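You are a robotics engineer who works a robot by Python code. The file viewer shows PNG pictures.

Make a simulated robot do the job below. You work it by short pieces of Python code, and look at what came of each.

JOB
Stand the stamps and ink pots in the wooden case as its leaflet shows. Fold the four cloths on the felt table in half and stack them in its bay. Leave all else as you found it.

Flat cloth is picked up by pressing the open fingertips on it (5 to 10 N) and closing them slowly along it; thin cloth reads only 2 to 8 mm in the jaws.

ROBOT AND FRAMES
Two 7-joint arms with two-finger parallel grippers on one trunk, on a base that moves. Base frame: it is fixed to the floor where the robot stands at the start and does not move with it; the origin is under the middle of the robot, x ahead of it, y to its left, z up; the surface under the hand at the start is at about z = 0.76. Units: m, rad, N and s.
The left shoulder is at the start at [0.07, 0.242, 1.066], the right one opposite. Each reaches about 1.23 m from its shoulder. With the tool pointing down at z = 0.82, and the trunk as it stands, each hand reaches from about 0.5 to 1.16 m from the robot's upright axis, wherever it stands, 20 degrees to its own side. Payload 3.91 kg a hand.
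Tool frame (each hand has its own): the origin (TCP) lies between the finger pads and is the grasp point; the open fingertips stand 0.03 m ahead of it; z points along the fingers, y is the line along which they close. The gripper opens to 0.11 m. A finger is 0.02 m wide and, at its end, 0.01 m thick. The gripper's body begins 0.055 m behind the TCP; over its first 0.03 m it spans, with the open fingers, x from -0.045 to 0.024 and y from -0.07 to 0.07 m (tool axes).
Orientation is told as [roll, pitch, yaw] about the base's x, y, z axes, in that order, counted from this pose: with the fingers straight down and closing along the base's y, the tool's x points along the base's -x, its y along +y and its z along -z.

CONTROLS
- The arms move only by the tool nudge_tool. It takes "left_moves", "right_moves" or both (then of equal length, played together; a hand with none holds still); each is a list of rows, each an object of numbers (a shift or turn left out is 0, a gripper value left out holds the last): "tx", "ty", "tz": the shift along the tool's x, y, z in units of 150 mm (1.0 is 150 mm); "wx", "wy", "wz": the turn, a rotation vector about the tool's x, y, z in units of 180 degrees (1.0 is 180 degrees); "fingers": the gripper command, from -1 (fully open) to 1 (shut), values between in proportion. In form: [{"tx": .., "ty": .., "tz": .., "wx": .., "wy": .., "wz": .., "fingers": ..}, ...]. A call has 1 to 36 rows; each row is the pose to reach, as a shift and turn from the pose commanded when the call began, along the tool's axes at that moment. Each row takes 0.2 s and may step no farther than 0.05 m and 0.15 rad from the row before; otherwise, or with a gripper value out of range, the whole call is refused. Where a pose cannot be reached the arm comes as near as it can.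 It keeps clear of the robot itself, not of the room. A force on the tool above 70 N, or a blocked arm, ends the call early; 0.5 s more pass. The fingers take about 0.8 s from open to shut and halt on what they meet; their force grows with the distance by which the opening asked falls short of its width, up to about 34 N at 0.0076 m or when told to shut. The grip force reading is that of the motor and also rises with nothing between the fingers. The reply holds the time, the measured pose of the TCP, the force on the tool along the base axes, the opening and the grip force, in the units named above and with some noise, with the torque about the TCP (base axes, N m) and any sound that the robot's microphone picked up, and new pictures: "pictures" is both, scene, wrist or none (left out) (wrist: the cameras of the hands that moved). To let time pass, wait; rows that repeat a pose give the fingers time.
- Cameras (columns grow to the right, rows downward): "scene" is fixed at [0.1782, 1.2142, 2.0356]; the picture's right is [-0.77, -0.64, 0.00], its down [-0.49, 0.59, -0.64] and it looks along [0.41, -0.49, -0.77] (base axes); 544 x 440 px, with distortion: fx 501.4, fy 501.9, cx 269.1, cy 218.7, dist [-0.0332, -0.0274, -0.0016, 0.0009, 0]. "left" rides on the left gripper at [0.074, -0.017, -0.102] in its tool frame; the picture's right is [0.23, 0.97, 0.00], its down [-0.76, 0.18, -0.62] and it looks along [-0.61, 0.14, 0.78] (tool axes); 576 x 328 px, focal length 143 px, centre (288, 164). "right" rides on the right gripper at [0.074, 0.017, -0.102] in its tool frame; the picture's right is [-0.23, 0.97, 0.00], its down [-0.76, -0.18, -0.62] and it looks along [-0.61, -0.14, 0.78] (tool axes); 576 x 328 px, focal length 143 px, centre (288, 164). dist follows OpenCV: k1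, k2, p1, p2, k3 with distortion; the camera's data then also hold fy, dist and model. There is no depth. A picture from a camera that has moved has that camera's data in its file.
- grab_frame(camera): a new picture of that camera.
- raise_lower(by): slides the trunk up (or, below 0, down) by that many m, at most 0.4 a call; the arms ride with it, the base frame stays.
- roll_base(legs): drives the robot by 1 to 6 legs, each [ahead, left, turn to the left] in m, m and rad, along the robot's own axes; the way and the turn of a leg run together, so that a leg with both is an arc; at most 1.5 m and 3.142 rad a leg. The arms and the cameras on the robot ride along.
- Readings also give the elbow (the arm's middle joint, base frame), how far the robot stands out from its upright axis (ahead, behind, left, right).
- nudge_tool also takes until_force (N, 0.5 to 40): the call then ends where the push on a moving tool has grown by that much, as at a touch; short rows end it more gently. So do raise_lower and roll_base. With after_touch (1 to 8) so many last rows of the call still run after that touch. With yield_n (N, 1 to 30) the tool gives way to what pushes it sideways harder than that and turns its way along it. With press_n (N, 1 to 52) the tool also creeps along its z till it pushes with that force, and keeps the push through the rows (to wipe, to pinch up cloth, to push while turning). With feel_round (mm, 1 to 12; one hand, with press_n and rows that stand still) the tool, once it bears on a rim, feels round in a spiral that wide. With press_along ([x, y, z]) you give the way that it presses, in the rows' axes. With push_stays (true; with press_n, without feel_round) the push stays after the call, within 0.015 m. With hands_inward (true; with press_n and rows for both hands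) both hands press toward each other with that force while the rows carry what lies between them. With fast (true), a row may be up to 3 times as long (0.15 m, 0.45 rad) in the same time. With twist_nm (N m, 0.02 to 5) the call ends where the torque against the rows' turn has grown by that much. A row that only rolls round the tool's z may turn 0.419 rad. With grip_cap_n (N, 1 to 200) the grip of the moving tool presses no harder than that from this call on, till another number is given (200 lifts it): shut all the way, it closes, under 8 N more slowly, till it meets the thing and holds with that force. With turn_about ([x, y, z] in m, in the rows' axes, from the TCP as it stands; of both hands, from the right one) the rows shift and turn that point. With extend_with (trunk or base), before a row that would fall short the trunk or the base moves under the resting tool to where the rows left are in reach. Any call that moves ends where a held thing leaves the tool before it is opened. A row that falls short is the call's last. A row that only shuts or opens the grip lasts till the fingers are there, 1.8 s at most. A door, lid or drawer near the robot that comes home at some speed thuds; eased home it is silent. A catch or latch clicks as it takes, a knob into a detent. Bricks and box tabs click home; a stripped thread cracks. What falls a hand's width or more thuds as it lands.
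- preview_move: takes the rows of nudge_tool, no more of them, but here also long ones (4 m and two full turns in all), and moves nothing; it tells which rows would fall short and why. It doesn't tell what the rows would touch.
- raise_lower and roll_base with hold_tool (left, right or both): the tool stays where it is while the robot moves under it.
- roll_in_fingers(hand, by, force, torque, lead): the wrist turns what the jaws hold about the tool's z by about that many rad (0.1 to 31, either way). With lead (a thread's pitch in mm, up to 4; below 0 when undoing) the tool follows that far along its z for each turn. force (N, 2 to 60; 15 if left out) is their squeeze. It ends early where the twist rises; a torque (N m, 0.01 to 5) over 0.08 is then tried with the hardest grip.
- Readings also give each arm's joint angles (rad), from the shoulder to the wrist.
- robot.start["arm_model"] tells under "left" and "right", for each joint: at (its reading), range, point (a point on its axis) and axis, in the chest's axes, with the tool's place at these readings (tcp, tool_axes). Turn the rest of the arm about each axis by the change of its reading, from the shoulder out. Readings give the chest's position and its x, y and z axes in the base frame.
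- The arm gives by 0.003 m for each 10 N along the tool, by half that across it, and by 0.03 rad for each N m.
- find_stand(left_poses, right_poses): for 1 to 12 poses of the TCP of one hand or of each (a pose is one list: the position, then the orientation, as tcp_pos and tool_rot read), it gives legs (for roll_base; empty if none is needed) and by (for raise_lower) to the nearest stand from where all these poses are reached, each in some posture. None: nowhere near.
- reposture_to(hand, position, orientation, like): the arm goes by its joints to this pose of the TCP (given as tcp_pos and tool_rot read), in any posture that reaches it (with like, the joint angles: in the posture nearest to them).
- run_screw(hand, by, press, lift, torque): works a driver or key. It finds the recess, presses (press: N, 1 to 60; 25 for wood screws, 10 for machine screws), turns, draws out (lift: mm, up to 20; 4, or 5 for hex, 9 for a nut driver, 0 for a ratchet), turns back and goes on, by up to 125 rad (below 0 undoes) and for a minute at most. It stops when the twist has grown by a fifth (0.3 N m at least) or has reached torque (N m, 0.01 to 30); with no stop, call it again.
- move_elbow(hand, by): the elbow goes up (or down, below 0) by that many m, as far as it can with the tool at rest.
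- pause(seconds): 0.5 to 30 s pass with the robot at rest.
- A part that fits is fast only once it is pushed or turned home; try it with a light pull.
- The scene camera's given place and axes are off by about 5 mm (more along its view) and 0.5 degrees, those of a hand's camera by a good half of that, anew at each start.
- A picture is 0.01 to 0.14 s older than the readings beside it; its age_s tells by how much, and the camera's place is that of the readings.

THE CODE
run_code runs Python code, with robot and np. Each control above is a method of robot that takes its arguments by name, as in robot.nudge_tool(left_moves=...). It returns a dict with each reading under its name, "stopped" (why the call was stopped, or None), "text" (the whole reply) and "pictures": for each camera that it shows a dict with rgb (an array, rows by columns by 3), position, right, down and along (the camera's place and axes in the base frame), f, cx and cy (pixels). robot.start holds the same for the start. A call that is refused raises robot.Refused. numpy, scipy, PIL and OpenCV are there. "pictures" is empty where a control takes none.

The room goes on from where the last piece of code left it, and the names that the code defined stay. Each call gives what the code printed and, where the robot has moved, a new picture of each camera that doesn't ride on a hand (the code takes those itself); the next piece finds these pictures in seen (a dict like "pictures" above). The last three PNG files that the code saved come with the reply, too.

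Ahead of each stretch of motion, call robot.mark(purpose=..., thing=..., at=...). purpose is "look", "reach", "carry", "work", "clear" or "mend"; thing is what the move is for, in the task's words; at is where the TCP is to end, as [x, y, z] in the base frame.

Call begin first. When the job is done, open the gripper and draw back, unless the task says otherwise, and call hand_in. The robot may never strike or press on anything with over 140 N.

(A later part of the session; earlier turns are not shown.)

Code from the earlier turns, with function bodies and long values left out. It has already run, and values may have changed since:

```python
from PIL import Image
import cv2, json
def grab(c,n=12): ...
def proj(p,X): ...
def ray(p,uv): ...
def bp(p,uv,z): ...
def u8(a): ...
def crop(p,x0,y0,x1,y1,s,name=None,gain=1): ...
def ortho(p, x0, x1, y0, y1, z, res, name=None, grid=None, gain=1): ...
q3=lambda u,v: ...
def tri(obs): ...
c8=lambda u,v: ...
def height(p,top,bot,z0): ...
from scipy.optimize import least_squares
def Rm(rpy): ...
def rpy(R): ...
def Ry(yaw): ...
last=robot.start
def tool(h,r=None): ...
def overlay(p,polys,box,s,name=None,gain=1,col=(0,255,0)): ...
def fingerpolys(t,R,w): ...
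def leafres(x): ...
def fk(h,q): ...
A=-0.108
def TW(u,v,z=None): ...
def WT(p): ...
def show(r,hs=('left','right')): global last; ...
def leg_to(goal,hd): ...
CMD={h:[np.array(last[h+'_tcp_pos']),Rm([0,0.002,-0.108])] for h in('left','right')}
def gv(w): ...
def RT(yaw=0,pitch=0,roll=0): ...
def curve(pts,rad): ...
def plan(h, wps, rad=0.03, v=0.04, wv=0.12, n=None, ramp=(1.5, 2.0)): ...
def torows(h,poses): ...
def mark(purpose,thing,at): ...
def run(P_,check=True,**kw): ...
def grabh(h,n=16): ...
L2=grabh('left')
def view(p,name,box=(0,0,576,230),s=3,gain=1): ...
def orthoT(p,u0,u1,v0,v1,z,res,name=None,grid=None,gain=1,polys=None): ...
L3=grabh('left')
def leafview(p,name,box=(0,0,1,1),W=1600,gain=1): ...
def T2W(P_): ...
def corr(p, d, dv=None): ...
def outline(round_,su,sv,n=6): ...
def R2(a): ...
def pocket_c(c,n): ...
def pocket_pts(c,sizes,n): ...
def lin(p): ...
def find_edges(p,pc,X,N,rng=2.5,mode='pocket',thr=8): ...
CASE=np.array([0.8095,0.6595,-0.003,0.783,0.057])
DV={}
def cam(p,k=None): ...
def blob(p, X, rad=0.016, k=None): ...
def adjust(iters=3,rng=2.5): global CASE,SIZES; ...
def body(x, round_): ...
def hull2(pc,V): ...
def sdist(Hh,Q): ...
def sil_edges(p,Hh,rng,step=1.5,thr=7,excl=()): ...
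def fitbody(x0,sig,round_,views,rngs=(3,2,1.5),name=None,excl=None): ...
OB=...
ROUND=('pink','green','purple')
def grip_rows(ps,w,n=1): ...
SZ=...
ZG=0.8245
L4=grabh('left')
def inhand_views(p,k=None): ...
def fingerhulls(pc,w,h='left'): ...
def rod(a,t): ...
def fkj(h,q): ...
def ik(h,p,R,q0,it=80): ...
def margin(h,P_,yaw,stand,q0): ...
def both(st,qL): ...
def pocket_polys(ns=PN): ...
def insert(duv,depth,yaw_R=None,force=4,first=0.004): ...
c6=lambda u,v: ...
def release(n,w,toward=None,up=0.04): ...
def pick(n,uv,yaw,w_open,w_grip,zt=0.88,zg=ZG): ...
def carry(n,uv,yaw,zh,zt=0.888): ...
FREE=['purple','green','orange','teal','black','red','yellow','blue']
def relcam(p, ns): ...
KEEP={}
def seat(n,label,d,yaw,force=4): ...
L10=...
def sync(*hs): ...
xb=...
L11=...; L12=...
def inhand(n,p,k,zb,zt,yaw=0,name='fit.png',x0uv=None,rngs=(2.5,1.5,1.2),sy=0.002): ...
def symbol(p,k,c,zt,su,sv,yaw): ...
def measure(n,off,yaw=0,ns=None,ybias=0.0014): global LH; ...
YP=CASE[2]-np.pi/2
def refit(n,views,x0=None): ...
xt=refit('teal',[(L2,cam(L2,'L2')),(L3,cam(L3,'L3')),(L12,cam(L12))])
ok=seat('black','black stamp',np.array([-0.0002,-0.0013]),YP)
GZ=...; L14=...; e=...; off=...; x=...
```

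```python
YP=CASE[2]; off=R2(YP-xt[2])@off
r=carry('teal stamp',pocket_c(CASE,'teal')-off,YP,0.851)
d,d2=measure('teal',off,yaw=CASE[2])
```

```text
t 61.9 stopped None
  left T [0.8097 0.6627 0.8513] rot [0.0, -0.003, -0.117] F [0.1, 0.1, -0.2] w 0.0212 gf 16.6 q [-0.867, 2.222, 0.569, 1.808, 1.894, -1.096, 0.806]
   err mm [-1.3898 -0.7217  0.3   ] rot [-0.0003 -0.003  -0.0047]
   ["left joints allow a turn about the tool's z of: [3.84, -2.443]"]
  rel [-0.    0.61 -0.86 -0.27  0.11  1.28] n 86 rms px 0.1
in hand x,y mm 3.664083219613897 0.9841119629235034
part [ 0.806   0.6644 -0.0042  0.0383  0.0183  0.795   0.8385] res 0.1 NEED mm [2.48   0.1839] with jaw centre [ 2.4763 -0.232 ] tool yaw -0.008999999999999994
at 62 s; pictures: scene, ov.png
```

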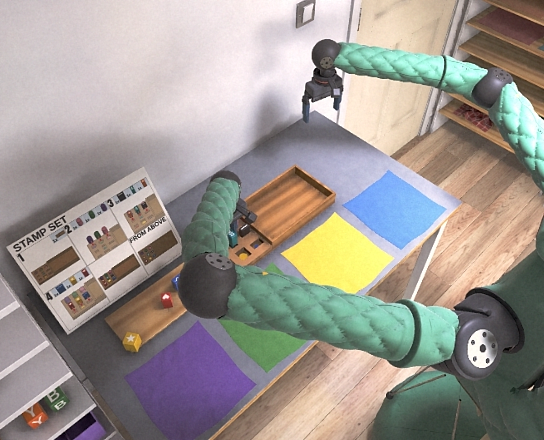

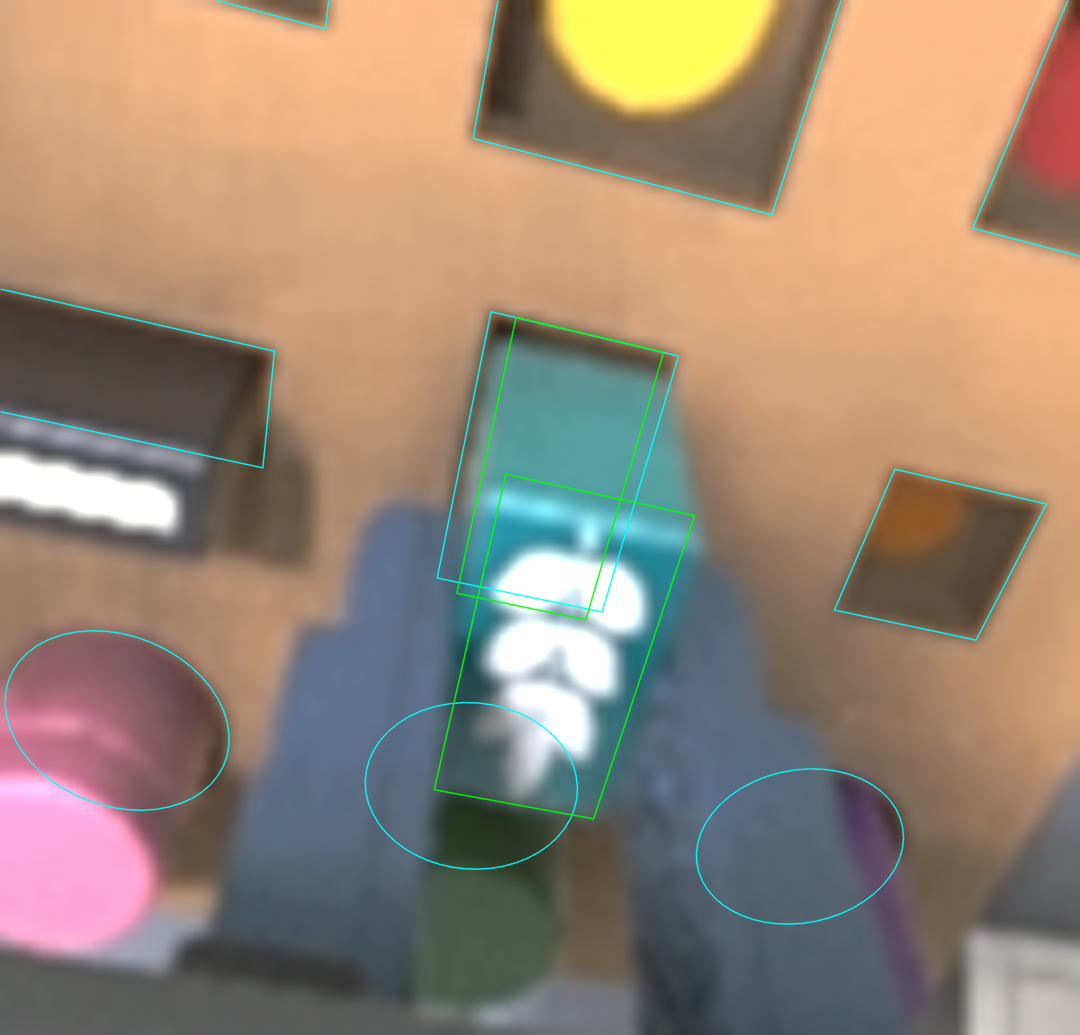

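```python
def inhand(n,p,k,zb,zt,yaw=0,name='fit.png',x0uv=None,rngs=(1.5,1.2,1.0)):
    t=WT(tool('left')[0]); pc=cam(p,k)
    x=np.r_[t[:2] if x0uv is None else x0uv,yaw,SZ[n][0]-.0011,SZ[n][1]-.0009,zb,zt]; u0=x[:2].copy()
    ex=[fingerhulls(pc,last['left_width']+0.001)][0]
    for rng in rngs:
        Q=sil_edges(p,hull2(pc,body(x,False)),rng,step=1.0,excl=ex)
        s=least_squares(lambda y:np.r_[sdist(hull2(pc,body(np.r_[y,x[2:]],False)),Q)/0.4,(y-u0)/0.001],x[:2],loss='soft_l1',x_scale=0.001); x[:2]=s.x
    if name:
        V=body(x,False); overlay(pc,[V[[0,1,2,3,0]],V[[4,5,6,7,4]]],(248,98,328,178),10,name,1.2)
    return x,np.median(np.abs(s.fun))*0.4
d,d2=measure('teal',off,yaw=CASE[2])
xo=refit('orange',[(L3,cam(L3,'L3')),(L4,cam(L4,'L4')),(L11,cam(L11))])
```

```text
rel [-0.01  0.6  -0.89 -0.26  0.01  1.15] n 86 rms px 0.08
in hand x,y mm 2.271172807280618 0.9096570749013622
part [ 0.8073  0.6643 -0.0043  0.0349  0.0211  0.795   0.8385] res 0.19 NEED mm [1.0968 0.2826] with jaw centre [ 1.0923 -0.2077] tool yaw -0.008999999999999994
orange [ 0.8045  0.8079 -0.1398  0.0193  0.0194  0.7692  0.8124] 0.17
at 62 s; pictures: ov.png, fitb.png
```

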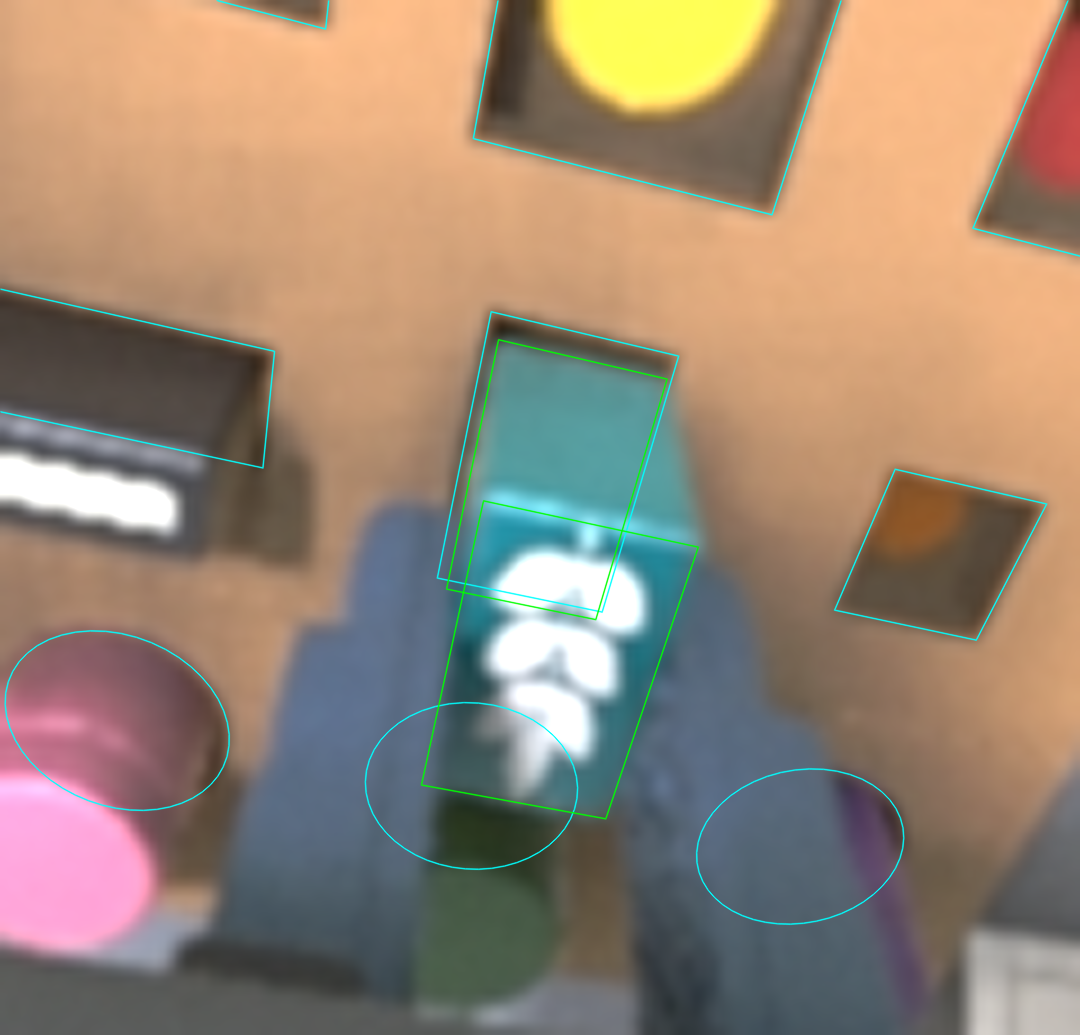

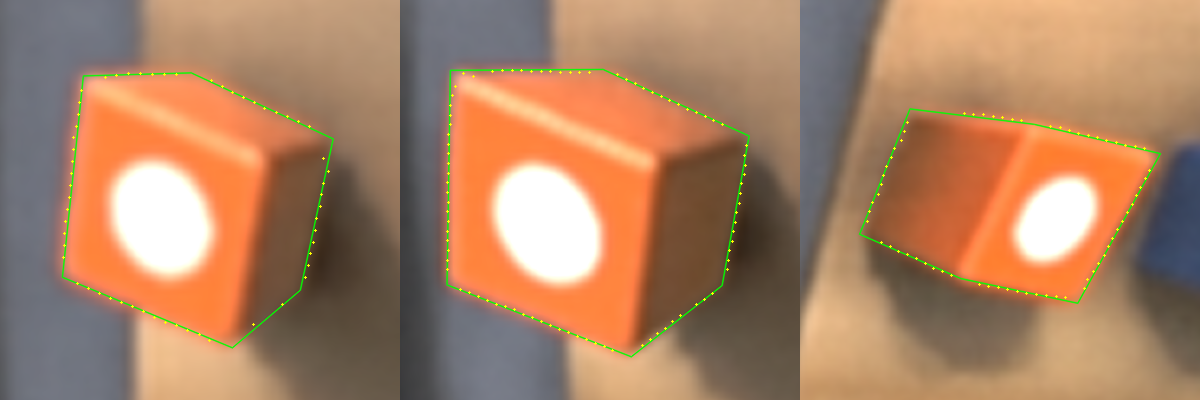

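```python
ok=seat('teal','teal stamp',np.array([0.0011,0.0]),YP)
if ok:
    release('teal stamp',0.033); FREE.remove('teal')
    L15=grabh('left',8); crop(L15,170,20,390,180,5,'l7.png')
    r=pick('orange stamp',xo[:2]-[0.0002,0.0012],xo[2],0.036,0.015)
    L16=grabh('left'); GZ=WT(tool('left')[0])[2]
    x,e=inhand('orange',L16,None,0.769,0.8125,yaw=xo[2],name='fit.png',x0uv=xo[:2]); off=x[:2]-WT(tool('left')[0])[:2]; print(x,e,off)
    if 0.017<r['left_width']<0.0215:
        off=R2(YP-xo[2])@off
        r=carry('orange stamp',pocket_c(CASE,'orange')-off,YP,0.851)
        d,d2=measure('orange',off,yaw=CASE[2])
```

```text
t 63.9 stopped stopped in row 7 (left hand): the force on the tool changed by as much as was asked; the commanded pose now lies on the row's line, as far along as the tool got
  left T [0.8113 0.6633 0.8296] rot [0.0, -0.003, -0.117] F [0.0, 0.0, 0.4] w 0.0212 gf 16.8 q [-0.899, 2.231, 0.562, 1.801, 1.881, -1.065, 0.81]
   ["left joints allow a turn about the tool's z of: [3.84, -2.443]", "stopped in row 7 (left hand): the force on the tool changed by as much as was asked; the commanded pose now lies on the row's line, as far along as the tool got"]
  stop above grasp height mm 5.2 moment [0.02, -0.04, 0.0]
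t 65.3 stopped None
  left T [0.8108 0.6634 0.8705] rot [-0.002, -0.003, -0.117] F [0.0, 0.2, -0.3] w 0.0331 gf 0.0 q [-0.841, 2.222, 0.571, 1.805, 1.915, -1.121, 0.796]
   err mm [-0.5079  0.0455  0.9   ] rot [-0.0022 -0.0016 -0.0028]
   ["left joints allow a turn about the tool's z of: [3.84, -2.443]"]
t 68.1 stopped None
  left T [0.8038 0.8064 0.8234] rot [-0.004, 0.0, -0.246] F [0.1, 0.2, 0.1] w 0.0191 gf 16.7 q [-0.808, 2.016, 0.485, 1.754, 1.819, -1.152, 0.48]
   err mm [-0.5697 -0.2589 -1.1   ] rot [-0.0039  0.001   0.0018]
   ["left joints allow a turn about the tool's z of: [3.491, -2.967]"]
[ 0.8039  0.8073 -0.1398  0.0189  0.0191  0.769   0.8125] 0.29973956765808807 [0.0002 0.0008]
t 70.1 stopped None
  left T [0.8083 0.7186 0.8512] rot [0.003, -0.002, -0.115] F [-0.2, -0.3, 0.0] w 0.0191 gf 16.6 q [-0.827, 2.145, 0.529, 1.794, 1.874, -1.129, 0.733]
   err mm [-0.2618 -1.0232  0.2   ] rot [ 0.0028 -0.0023 -0.0027]
   ["left joints allow a turn about the tool's z of: [3.665, -2.618]"]
  rel [-0.07  0.27 -0.64  0.39  0.15  1.12] n 69 rms px 0.1
in hand x,y mm -0.5204585884946793 1.059626313188771
part [ 0.8088  0.7199 -0.0043  0.0189  0.0191  0.7962  0.8397] res 0.15 NEED mm [-0.1017  0.548 ] with jaw centre [-0.1041  0.2076] tool yaw -0.00700000000000002
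at 70 s; pictures: scene, l7.png, fit.png, ov.png
```

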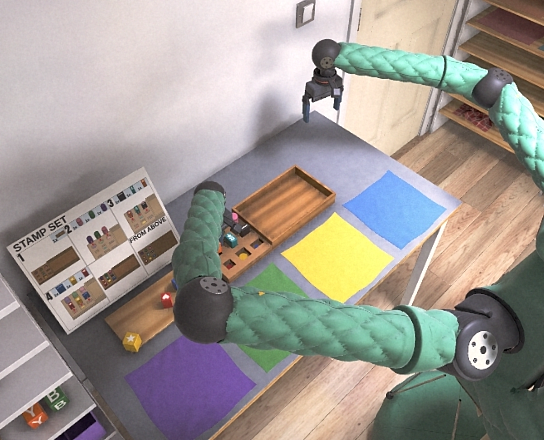

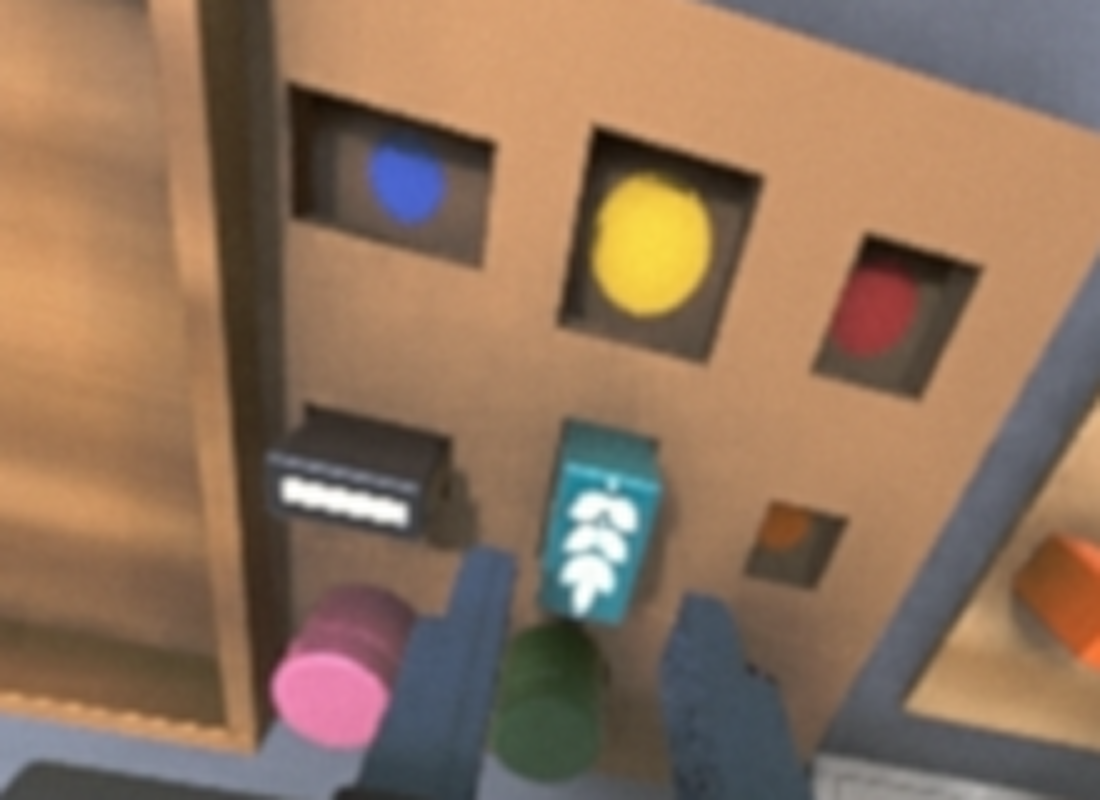

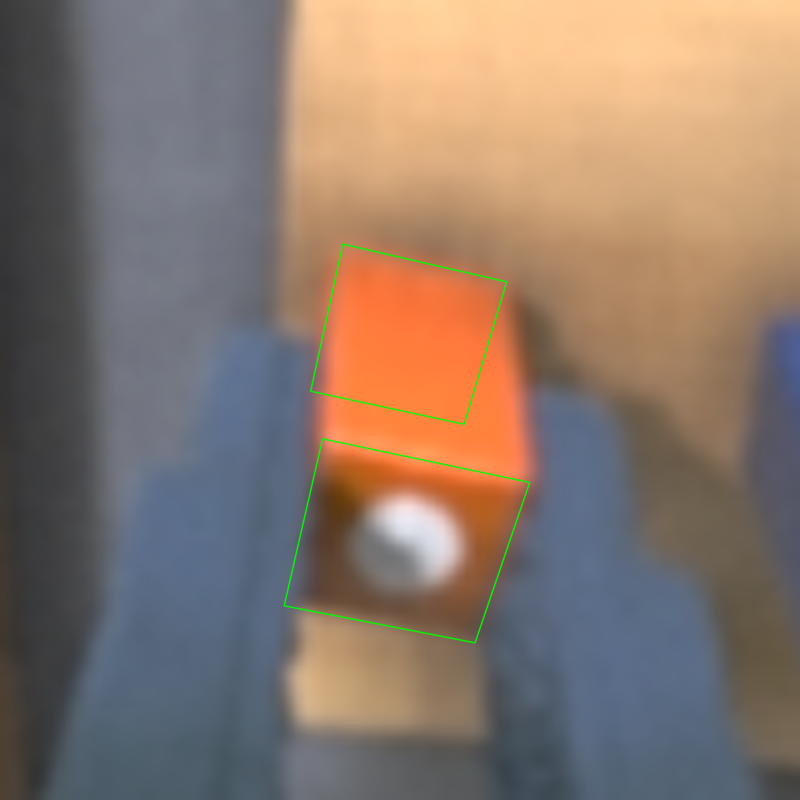

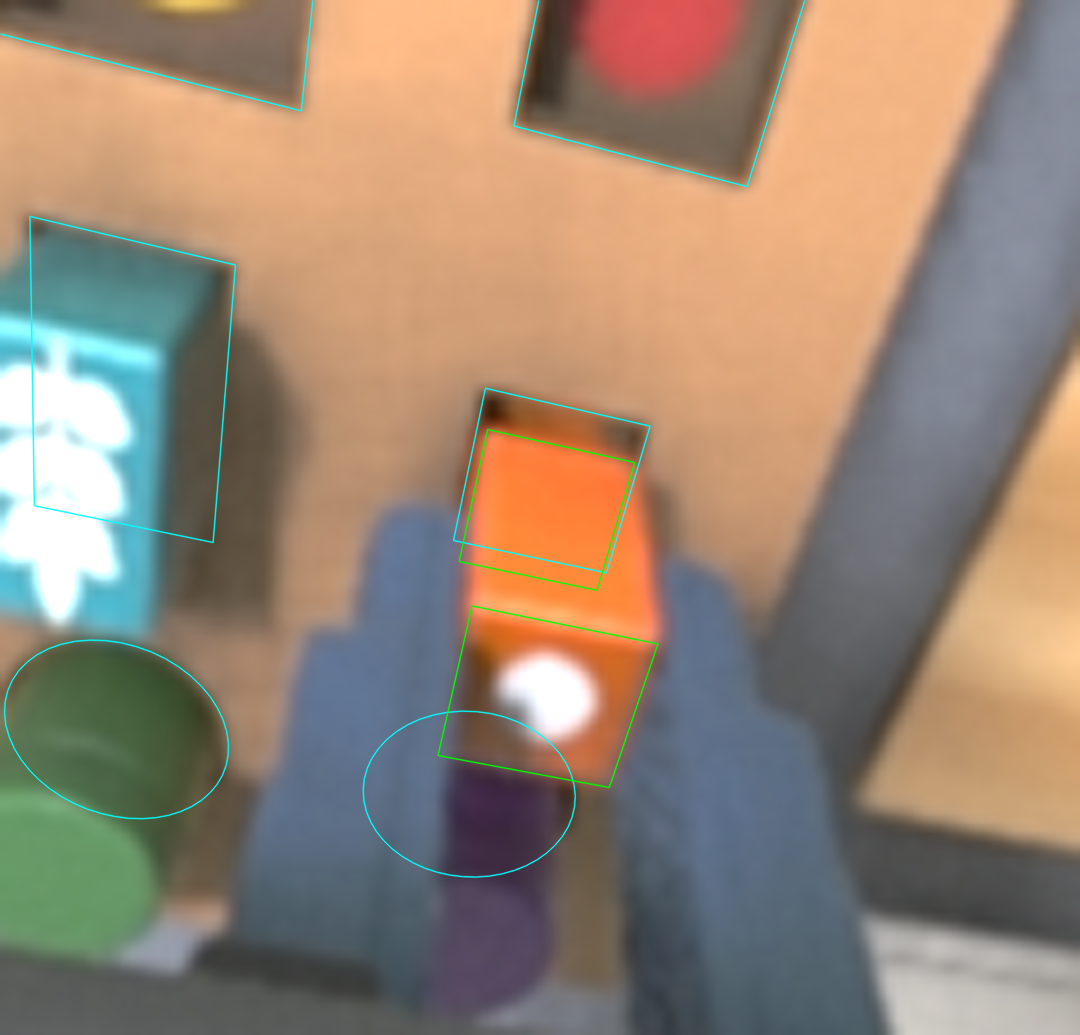

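```python
xb=refit('blue',[(L3,cam(L3,'L3')),(L4,cam(L4,'L4')),(L16,cam(L16))])
ok=seat('orange','orange stamp',np.array([0.0,0.0003]),YP)
if ok:
    release('orange stamp',0.033); FREE.remove('orange')
    L17=grabh('left',8); crop(L17,170,20,390,180,5,'l7.png')
    r=pick('blue stamp',xb[:2]-[0.0005,0.0005],xb[2]-np.pi/2,0.040,0.015)
    L18=grabh('left'); GZ=WT(tool('left')[0])[2]
    x,e=inhand('blue',L18,None,0.769,0.8125,yaw=xb[2],name='fit.png',x0uv=xb[:2]+[0.0005,0]); off=x[:2]-WT(tool('left')[0])[:2]; print(x,e,off)
    if 0.017<r['left_width']<0.0215:
        off=R2(CASE[2]-xb[2])@off; YP=CASE[2]-np.pi/2
        r=carry('blue stamp',pocket_c(CASE,'blue')-off-[0,0.0008],YP,0.851)
        d,d2=measure('blue',off+[0,0.0008],yaw=CASE[2])
```

```text
blue [0.8047 0.8676 0.0781 0.0192 0.0373 0.7701 0.8123] 0.1
t 72.1 stopped stopped in row 7 (left hand): the force on the tool changed by as much as was asked; the commanded pose now lies on the row's line, as far along as the tool got
  left T [0.8089 0.7201 0.8292] rot [0.003, 0.0, -0.115] F [-0.6, 0.6, 1.0] w 0.0191 gf 17.0 q [-0.857, 2.15, 0.522, 1.791, 1.862, -1.098, 0.735]
   ["left joints allow a turn about the tool's z of: [3.665, -2.618]", "stopped in row 7 (left hand): the force on the tool changed by as much as was asked; the commanded pose now lies on the row's line, as far along as the tool got"]
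  stop above grasp height mm 5.8 moment [-0.03, -0.03, -0.01]
t 73.5 stopped None
  left T [0.8086 0.7197 0.8695] rot [0.002, 0.0, -0.115] F [-0.1, 0.2, -0.1] w 0.0331 gf 0.0 q [-0.799, 2.143, 0.529, 1.794, 1.89, -1.154, 0.723]
   err mm [-0.2551 -0.43    0.3   ] rot [ 0.0008 -0.0001 -0.0016]
   ["left joints allow a turn about the tool's z of: [3.665, -2.618]"]
t 78.2 stopped None
  left T [0.804  0.868  0.8237] rot [0.003, -0.002, -1.595] F [-0.1, 0.0, -0.5] w 0.0191 gf 17.0 q [-0.817, 1.906, 0.545, 1.707, 1.758, -1.236, -0.956]
   err mm [-0.1649  0.9025 -0.8   ] rot [-0.0021 -0.0029  0.0057]
   ["left joints allow a turn about the tool's z of: [1.92, -4.014]"]
[0.8061 0.8684 0.0781 0.0189 0.0371 0.769  0.8125] 0.3619850349652953 [0.0021 0.0003]
t 81.1 stopped None
  left T [0.7499 0.6071 0.8523] rot [-0.003, 0.003, -1.682] F [-0.3, 0.4, -0.4] w 0.0191 gf 16.5 q [-0.899, 2.201, 0.67, 1.958, 1.813, -1.14, -0.572]
   err mm [-0.2367 -0.8142  1.3   ] rot [0.0033 0.0026 0.0011]
   ["left joints allow a turn about the tool's z of: [2.443, -3.84]"]
  rel [-0.17  1.39 -0.32  0.36  0.15  0.54] n 30 rms px 0.1
in hand x,y mm 0.5680758007339703 1.9333892936865595
part [ 0.7516  0.609  -0.0043  0.0189  0.0371  0.7973  0.8408] res 0.25 NEED mm [ 0.7067 -0.1401] with jaw centre [ 1.2401 -0.1418] tool yaw -1.5739999999999994
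at 81 s; pictures: scene, l7.png, fit.png, ov.png
```

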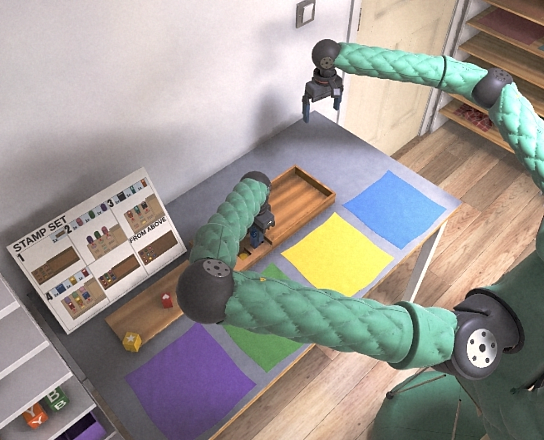

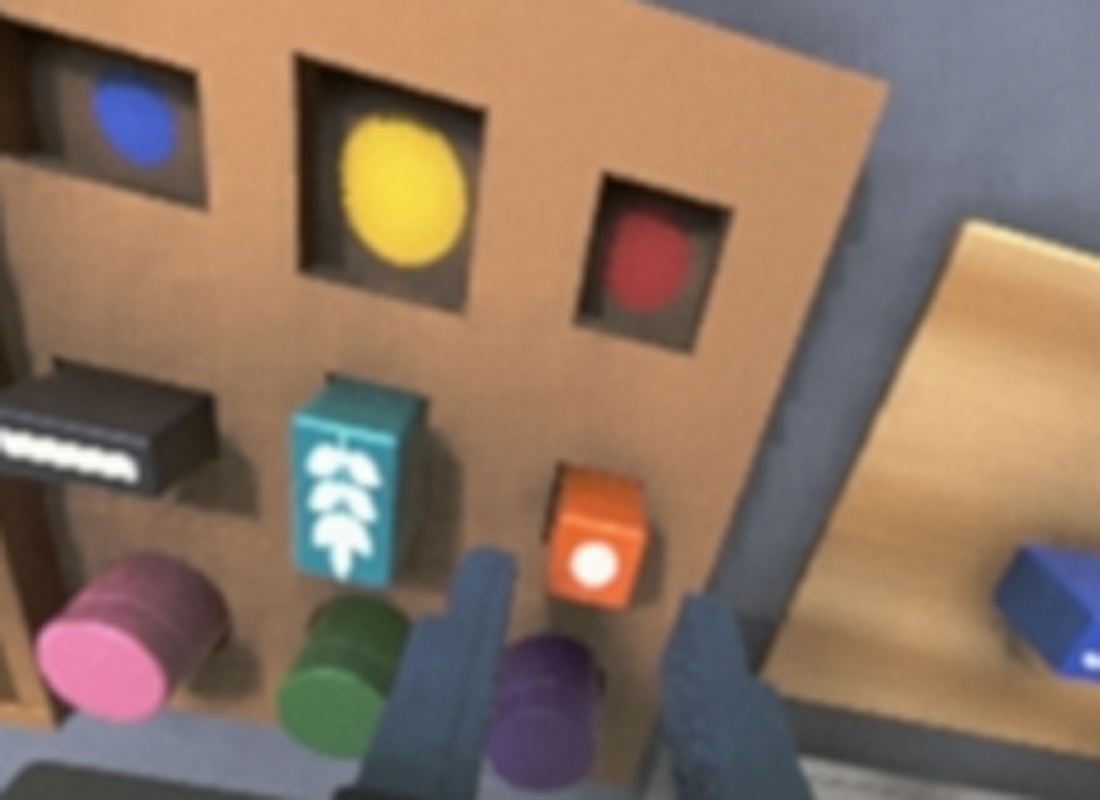

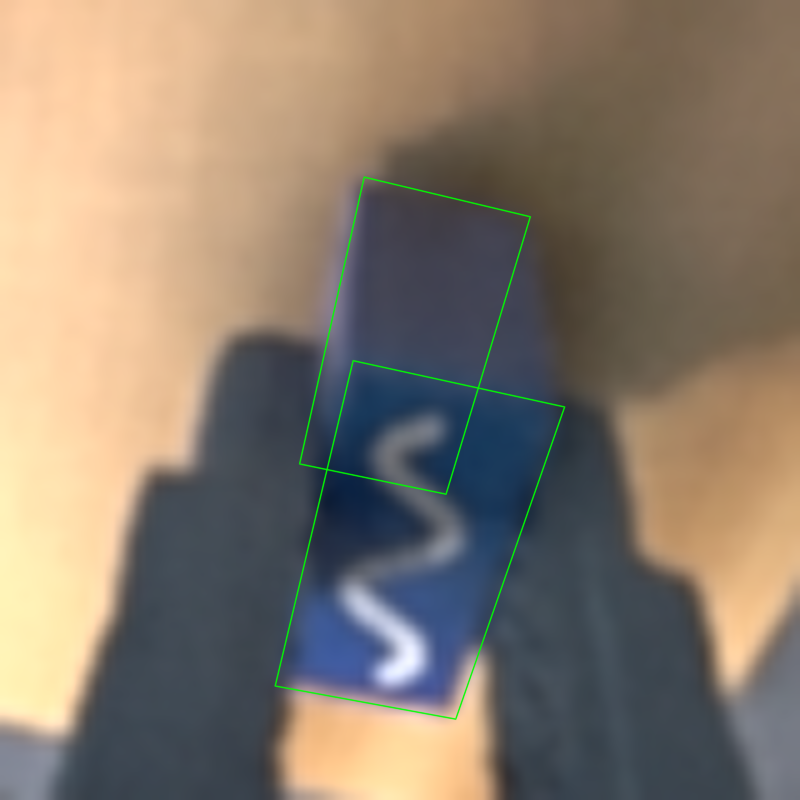

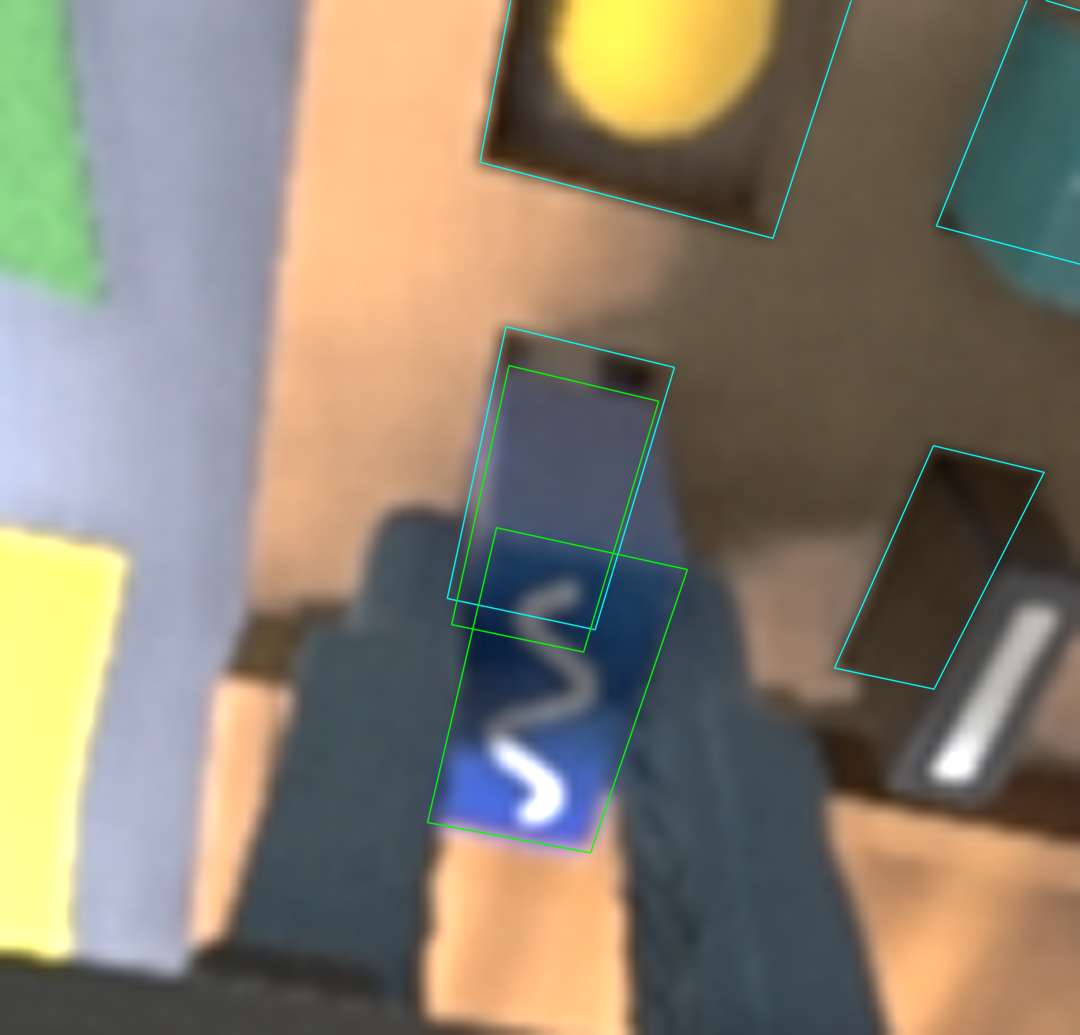

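```python
def pick(n,uv,yaw,w_open,w_grip,zt=0.88,zg=ZG):
    sync('left'); p0=CMD['left'][0]; g=TW(*uv,zg)
    mark('reach',n,g)
    ps=plan('left',[(TW(*uv,zt),RT(yaw),w_open),(g,None,None)],rad=0.025,v=0.04,wv=0.138,ramp=(1.5,3.5))
    return run({'left':grip_rows(ps,w_grip,1)})
def carry(n,uv,yaw,zh,zt=0.888):
    sync('left'); p0=WT(CMD['left'][0])
    mark('carry',n,TW(*uv,ZG+0.005))
    ps=plan('left',[(TW(p0[0],p0[1],zt),None,None),(TW(*uv,zt),RT(yaw),None),(TW(*uv,zh),None,None)],rad=0.025,v=0.038,wv=0.138,ramp=(2,2.5))
    return run({'left':ps})
xy=refit('yellow',[(L2,cam(L2,'L2')),(L3,cam(L3,'L3')),(L14,cam(L14))])
ok=seat('blue','blue stamp',np.array([0.0009,-0.0002]),YP)
if ok:
    release('blue stamp',0.033); FREE.remove('blue')
    L19=grabh('left',8); crop(L19,170,20,390,180,5,'l7.png')
    r=pick('yellow stamp',xy[:2]-[0.0,0.001],xy[2],0.056,0.029)
    L20=grabh('left'); GZ=WT(tool('left')[0])[2]
    x,e=inhand('yellow',L20,None,0.769,0.8125,yaw=xy[2],name='fit.png',x0uv=xy[:2]); off=x[:2]-WT(tool('left')[0])[:2]; print(x,e,off)
    if 0.031<r['left_width']<0.0355:
        off=R2(CASE[2]-xy[2])@off; YP=CASE[2]
        r=carry('yellow stamp',pocket_c(CASE,'yellow')-off,YP,0.851)
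        d,d2=measure('yellow',off,yaw=CASE[2])
```

```text
yellow [0.7403 1.076  0.6128 0.0331 0.0334 0.7701 0.813 ] 0.09
t 83.1 stopped stopped in row 8 (left hand): the force on the tool changed by as much as was asked; the commanded pose now lies on the row's line, as far along as the tool got
  left T [0.7515 0.608  0.8291] rot [-0.003, 0.002, -1.682] F [0.1, 0.4, -0.1] w 0.0191 gf 16.8 q [-0.922, 2.217, 0.642, 1.951, 1.799, -1.093, -0.569]
   ["left joints allow a turn about the tool's z of: [2.443, -3.665]", "stopped in row 8 (left hand): the force on the tool changed by as much as was asked; the commanded pose now lies on the row's line, as far along as the tool got"]
  stop above grasp height mm 5.4 moment [-0.05, 0.01, 0.0]
t 84.5 stopped None
  left T [0.7507 0.6071 0.8697] rot [-0.004, 0.0, -1.682] F [0.4, -0.1, 0.2] w 0.0331 gf 0.0 q [-0.864, 2.208, 0.654, 1.957, 1.843, -1.147, -0.586]
   err mm [-0.8085 -0.8924  0.6   ] rot [-0.0005  0.0029  0.0007]
   ["left joints allow a turn about the tool's z of: [2.443, -3.84]"]
t 90.3 stopped None
  left T [0.7408 1.0748 0.8236] rot [-0.002, 0.002, 0.503] F [-0.2, 0.6, -0.2] w 0.0331 gf 16.6 q [-0.326, 1.506, 0.314, 1.588, 1.508, -1.552, 0.817]
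   err mm [ 0.4754 -0.1431 -0.9   ] rot [-0.0027  0.0008 -0.0018]
   ["left joints allow a turn about the tool's z of: [3.665, -2.094]"]
[0.7402 1.0747 0.6128 0.0329 0.0331 0.769  0.8125] 0.19209269713252608 [-0.0006 -0.0001]
t 94.7 stopped None
  left T [0.7536 0.6642 0.8506] rot [0.0, 0.002, -0.108] F [-0.1, 0.7, -0.4] w 0.0331 gf 16.4 q [-0.806, 2.154, 0.543, 1.946, 1.827, -1.114, 0.901]
   err mm [ 0.5632 -0.355  -0.4   ] rot [0.0002 0.002  0.0043]
   ["left joints allow a turn about the tool's z of: [3.84, -2.269]"]
  rel [-0.19  0.43 -0.43 -0.26  0.35  0.08] n 18 rms px 0.09
in hand x,y mm 0.4501737599311673 1.0114412828024648
part [ 0.7529  0.6656 -0.0043  0.0329  0.0331  0.7956  0.8391] res 0.42 NEED mm [-0.407  -0.8256] with jaw centre [-0.407  -1.2142] tool yaw -1.3877787807814457e-17
at 95 s; pictures: scene, l7.png, fit.png, ov.png
```

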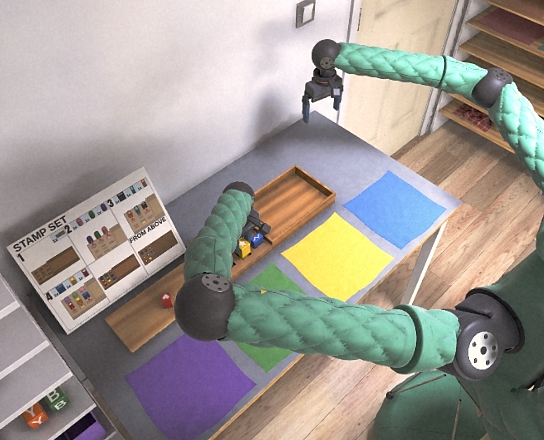

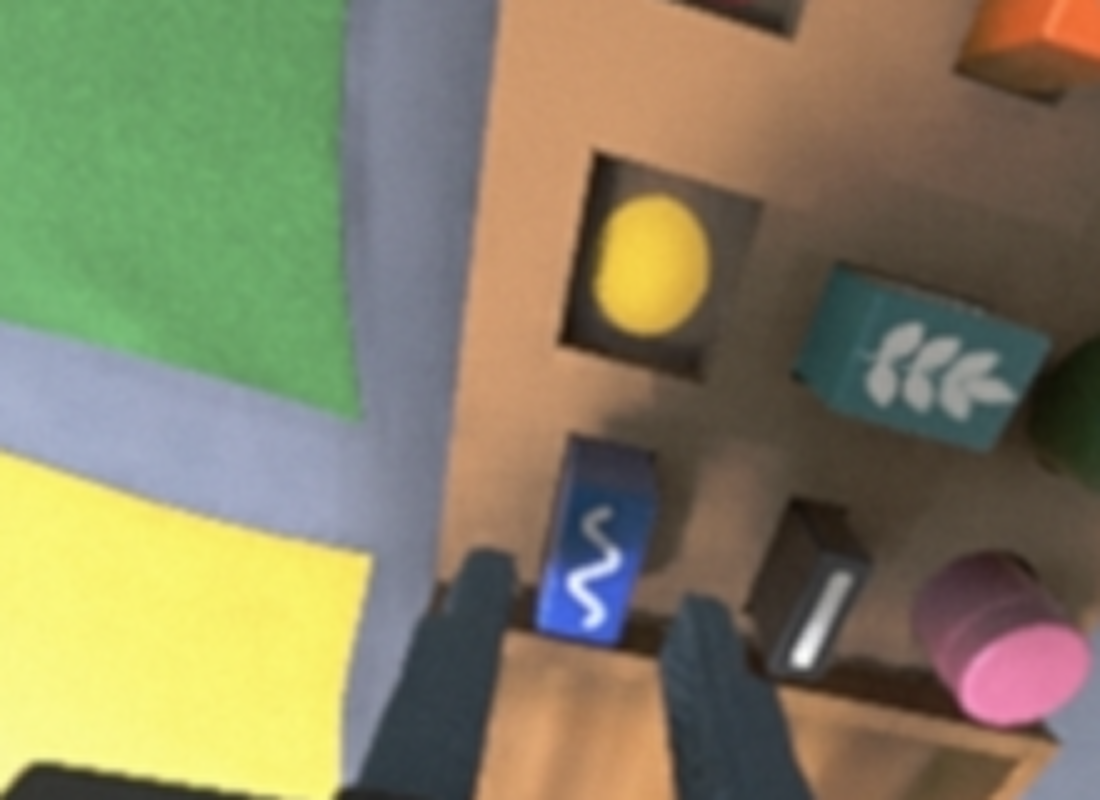

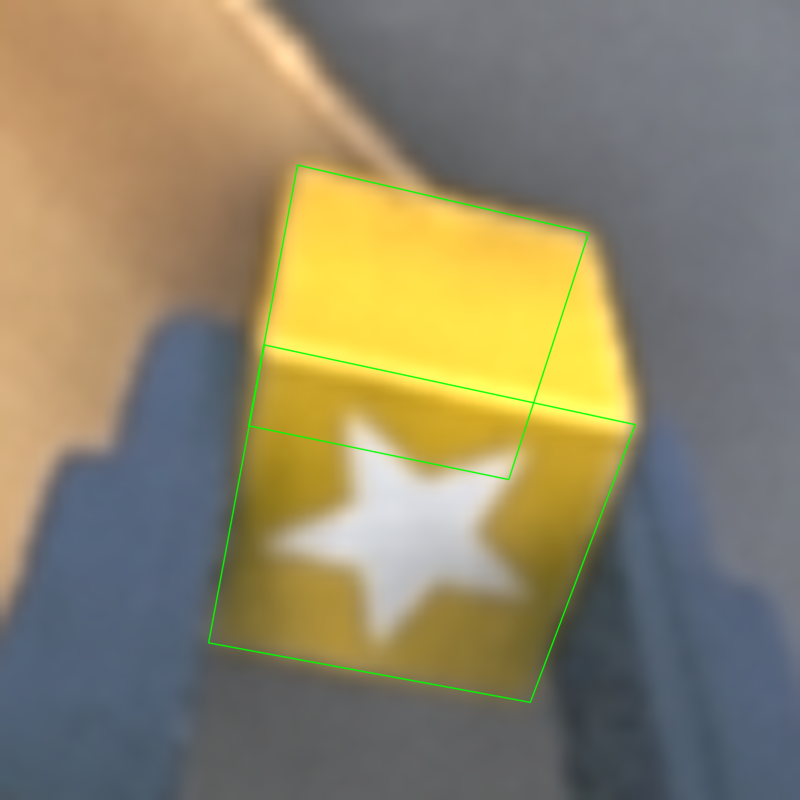

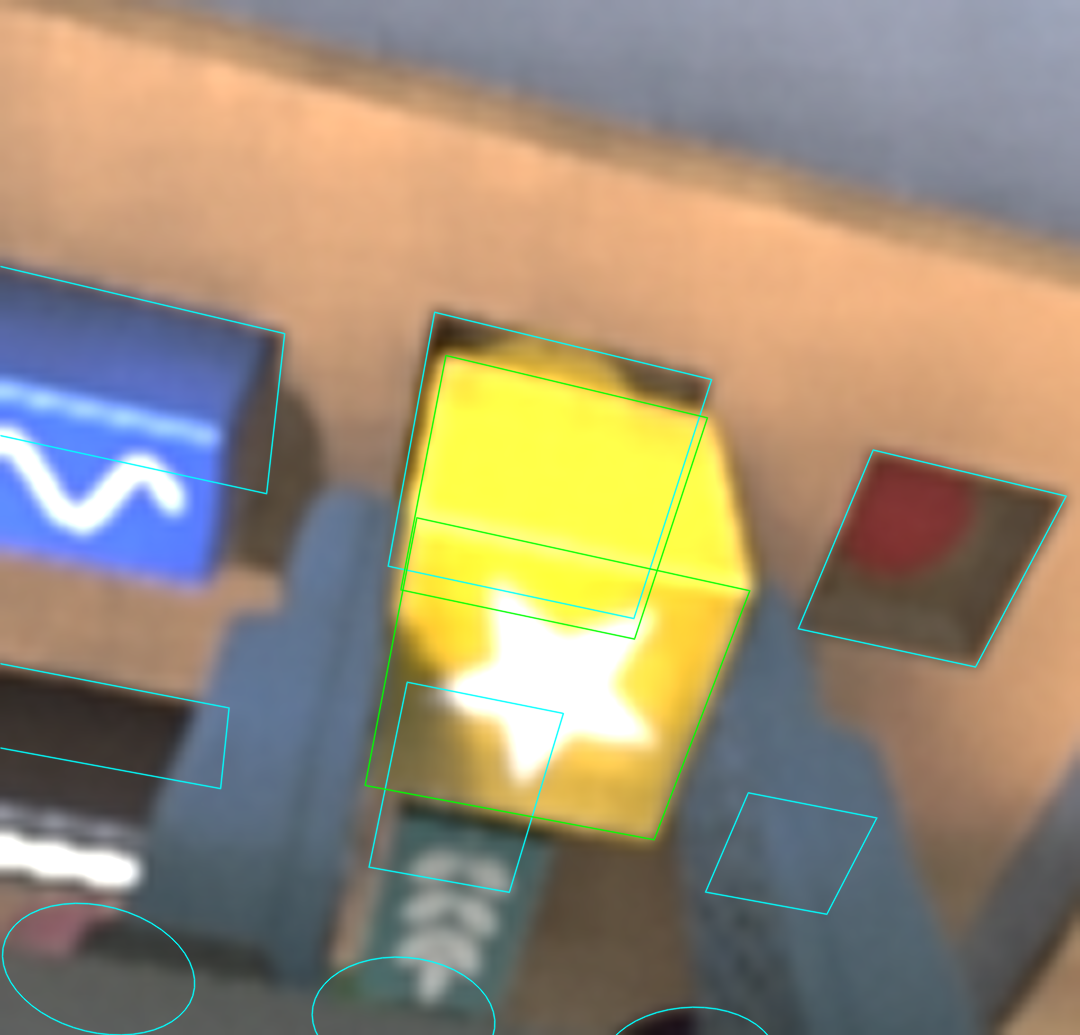

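```python
xr=refit('red',[(L3,cam(L3,'L3')),(L4,cam(L4,'L4')),(L10,cam(L10)),(L18,cam(L18))])
ok=seat('yellow','yellow stamp',np.array([-0.0004,-0.0009]),YP)
if ok:
    release('yellow stamp',0.042); FREE.remove('yellow')
    L21=grabh('left',8); crop(L21,170,20,390,180,5,'l7.png')
    YG=xr[2]+np.pi/2
    r=pick('red stamp',xr[:2]-[0.0,0.0008],YG,0.048,0.021)
    L22=grabh('left'); GZ=WT(tool('left')[0])[2]
    x,e=inhand('red',L22,None,0.769,0.8125,yaw=xr[2],name='fit.png',x0uv=xr[:2]+[-0.001,0]); off=x[:2]-WT(tool('left')[0])[:2]; print(x,e,off)
    if 0.023<r['left_width']<0.0275:
        YP=CASE[2]-np.pi/2; off=R2(YP-YG)@off
        r=carry('red stamp',pocket_c(CASE,'red')-off-[0,0.0012],YP,0.851)
        _rel=relcam; relcam=lambda p,ns:DV['Hblue'].copy()
        d,d2=measure('red',off+[0,0.0012],yaw=CASE[2]); relcam=_rel
```

```text
red [ 0.7803  0.9309 -0.5414  0.0253  0.0245  0.7691  0.812 ] 0.21
t 96.7 stopped stopped in row 8 (left hand): the force on the tool changed by as much as was asked; the commanded pose now lies on the row's line, as far along as the tool got
  left T [0.7538 0.6634 0.8284] rot [0.0, 0.002, -0.108] F [0.2, 0.2, 0.2] w 0.0331 gf 17.4 q [-0.838, 2.162, 0.534, 1.944, 1.81, -1.079, 0.909]
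   ["left joints allow a turn about the tool's z of: [3.84, -2.269]", "stopped in row 8 (left hand): the force on the tool changed by as much as was asked; the commanded pose now lies on the row's line, as far along as the tool got"]
  stop above grasp height mm 4.8 moment [-0.06, -0.03, 0.0]
t 98.2 stopped None
  left T [0.753  0.6633 0.8685] rot [0.0, 0.002, -0.117] F [-0.1, 0.6, -0.2] w 0.0421 gf 0.1 q [-0.778, 2.154, 0.543, 1.948, 1.85, -1.134, 0.885]
   err mm [-0.7953 -0.0862  0.1   ] rot [ 0.0001  0.0012 -0.0064]
   ["left joints allow a turn about the tool's z of: [3.84, -2.269]"]
t 101.7 stopped None
  left T [0.7805 0.9307 0.8236] rot [-0.005, 0.003, 0.922] F [0.0, 0.3, 0.2] w 0.0252 gf 13.6 q [-0.6, 1.859, 0.304, 1.698, 1.775, -1.222, 1.461]
   err mm [ 0.1967  0.5347 -0.9   ] rot [-0.0054 -0.0022  0.0006]
   ["left joints allow a turn about the tool's z of: [4.363, -1.571]"]
[ 0.7799  0.9311 -0.5414  0.0249  0.0251  0.769   0.8125] 0.3136317710426184 [-0.0006  0.0004]
t 107.0 stopped None
  left T [0.7514 0.7194 0.851 ] rot [-0.002, 0.002, -1.681] F [0.0, 0.2, -0.6] w 0.0252 gf 16.5 q [-0.799, 2.028, 0.569, 1.936, 1.77, -1.199, -0.74]
   err mm [-0.5626 -0.1882  0.    ] rot [0.0022 0.0018 0.0021]
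   ["left joints allow a turn about the tool's z of: [2.269, -4.014]"]
in hand x,y mm 1.382597843814473 2.6711106053152305
part [ 0.7538  0.7221 -0.0043  0.0249  0.0251  0.7961  0.8396] res 0.26 NEED mm [-1.0515 -1.4   ] with jaw centre [ 0.2196 -1.4028] tool yaw -1.573
at 107 s; pictures: scene, l7.png, fit.png, ov.png
```

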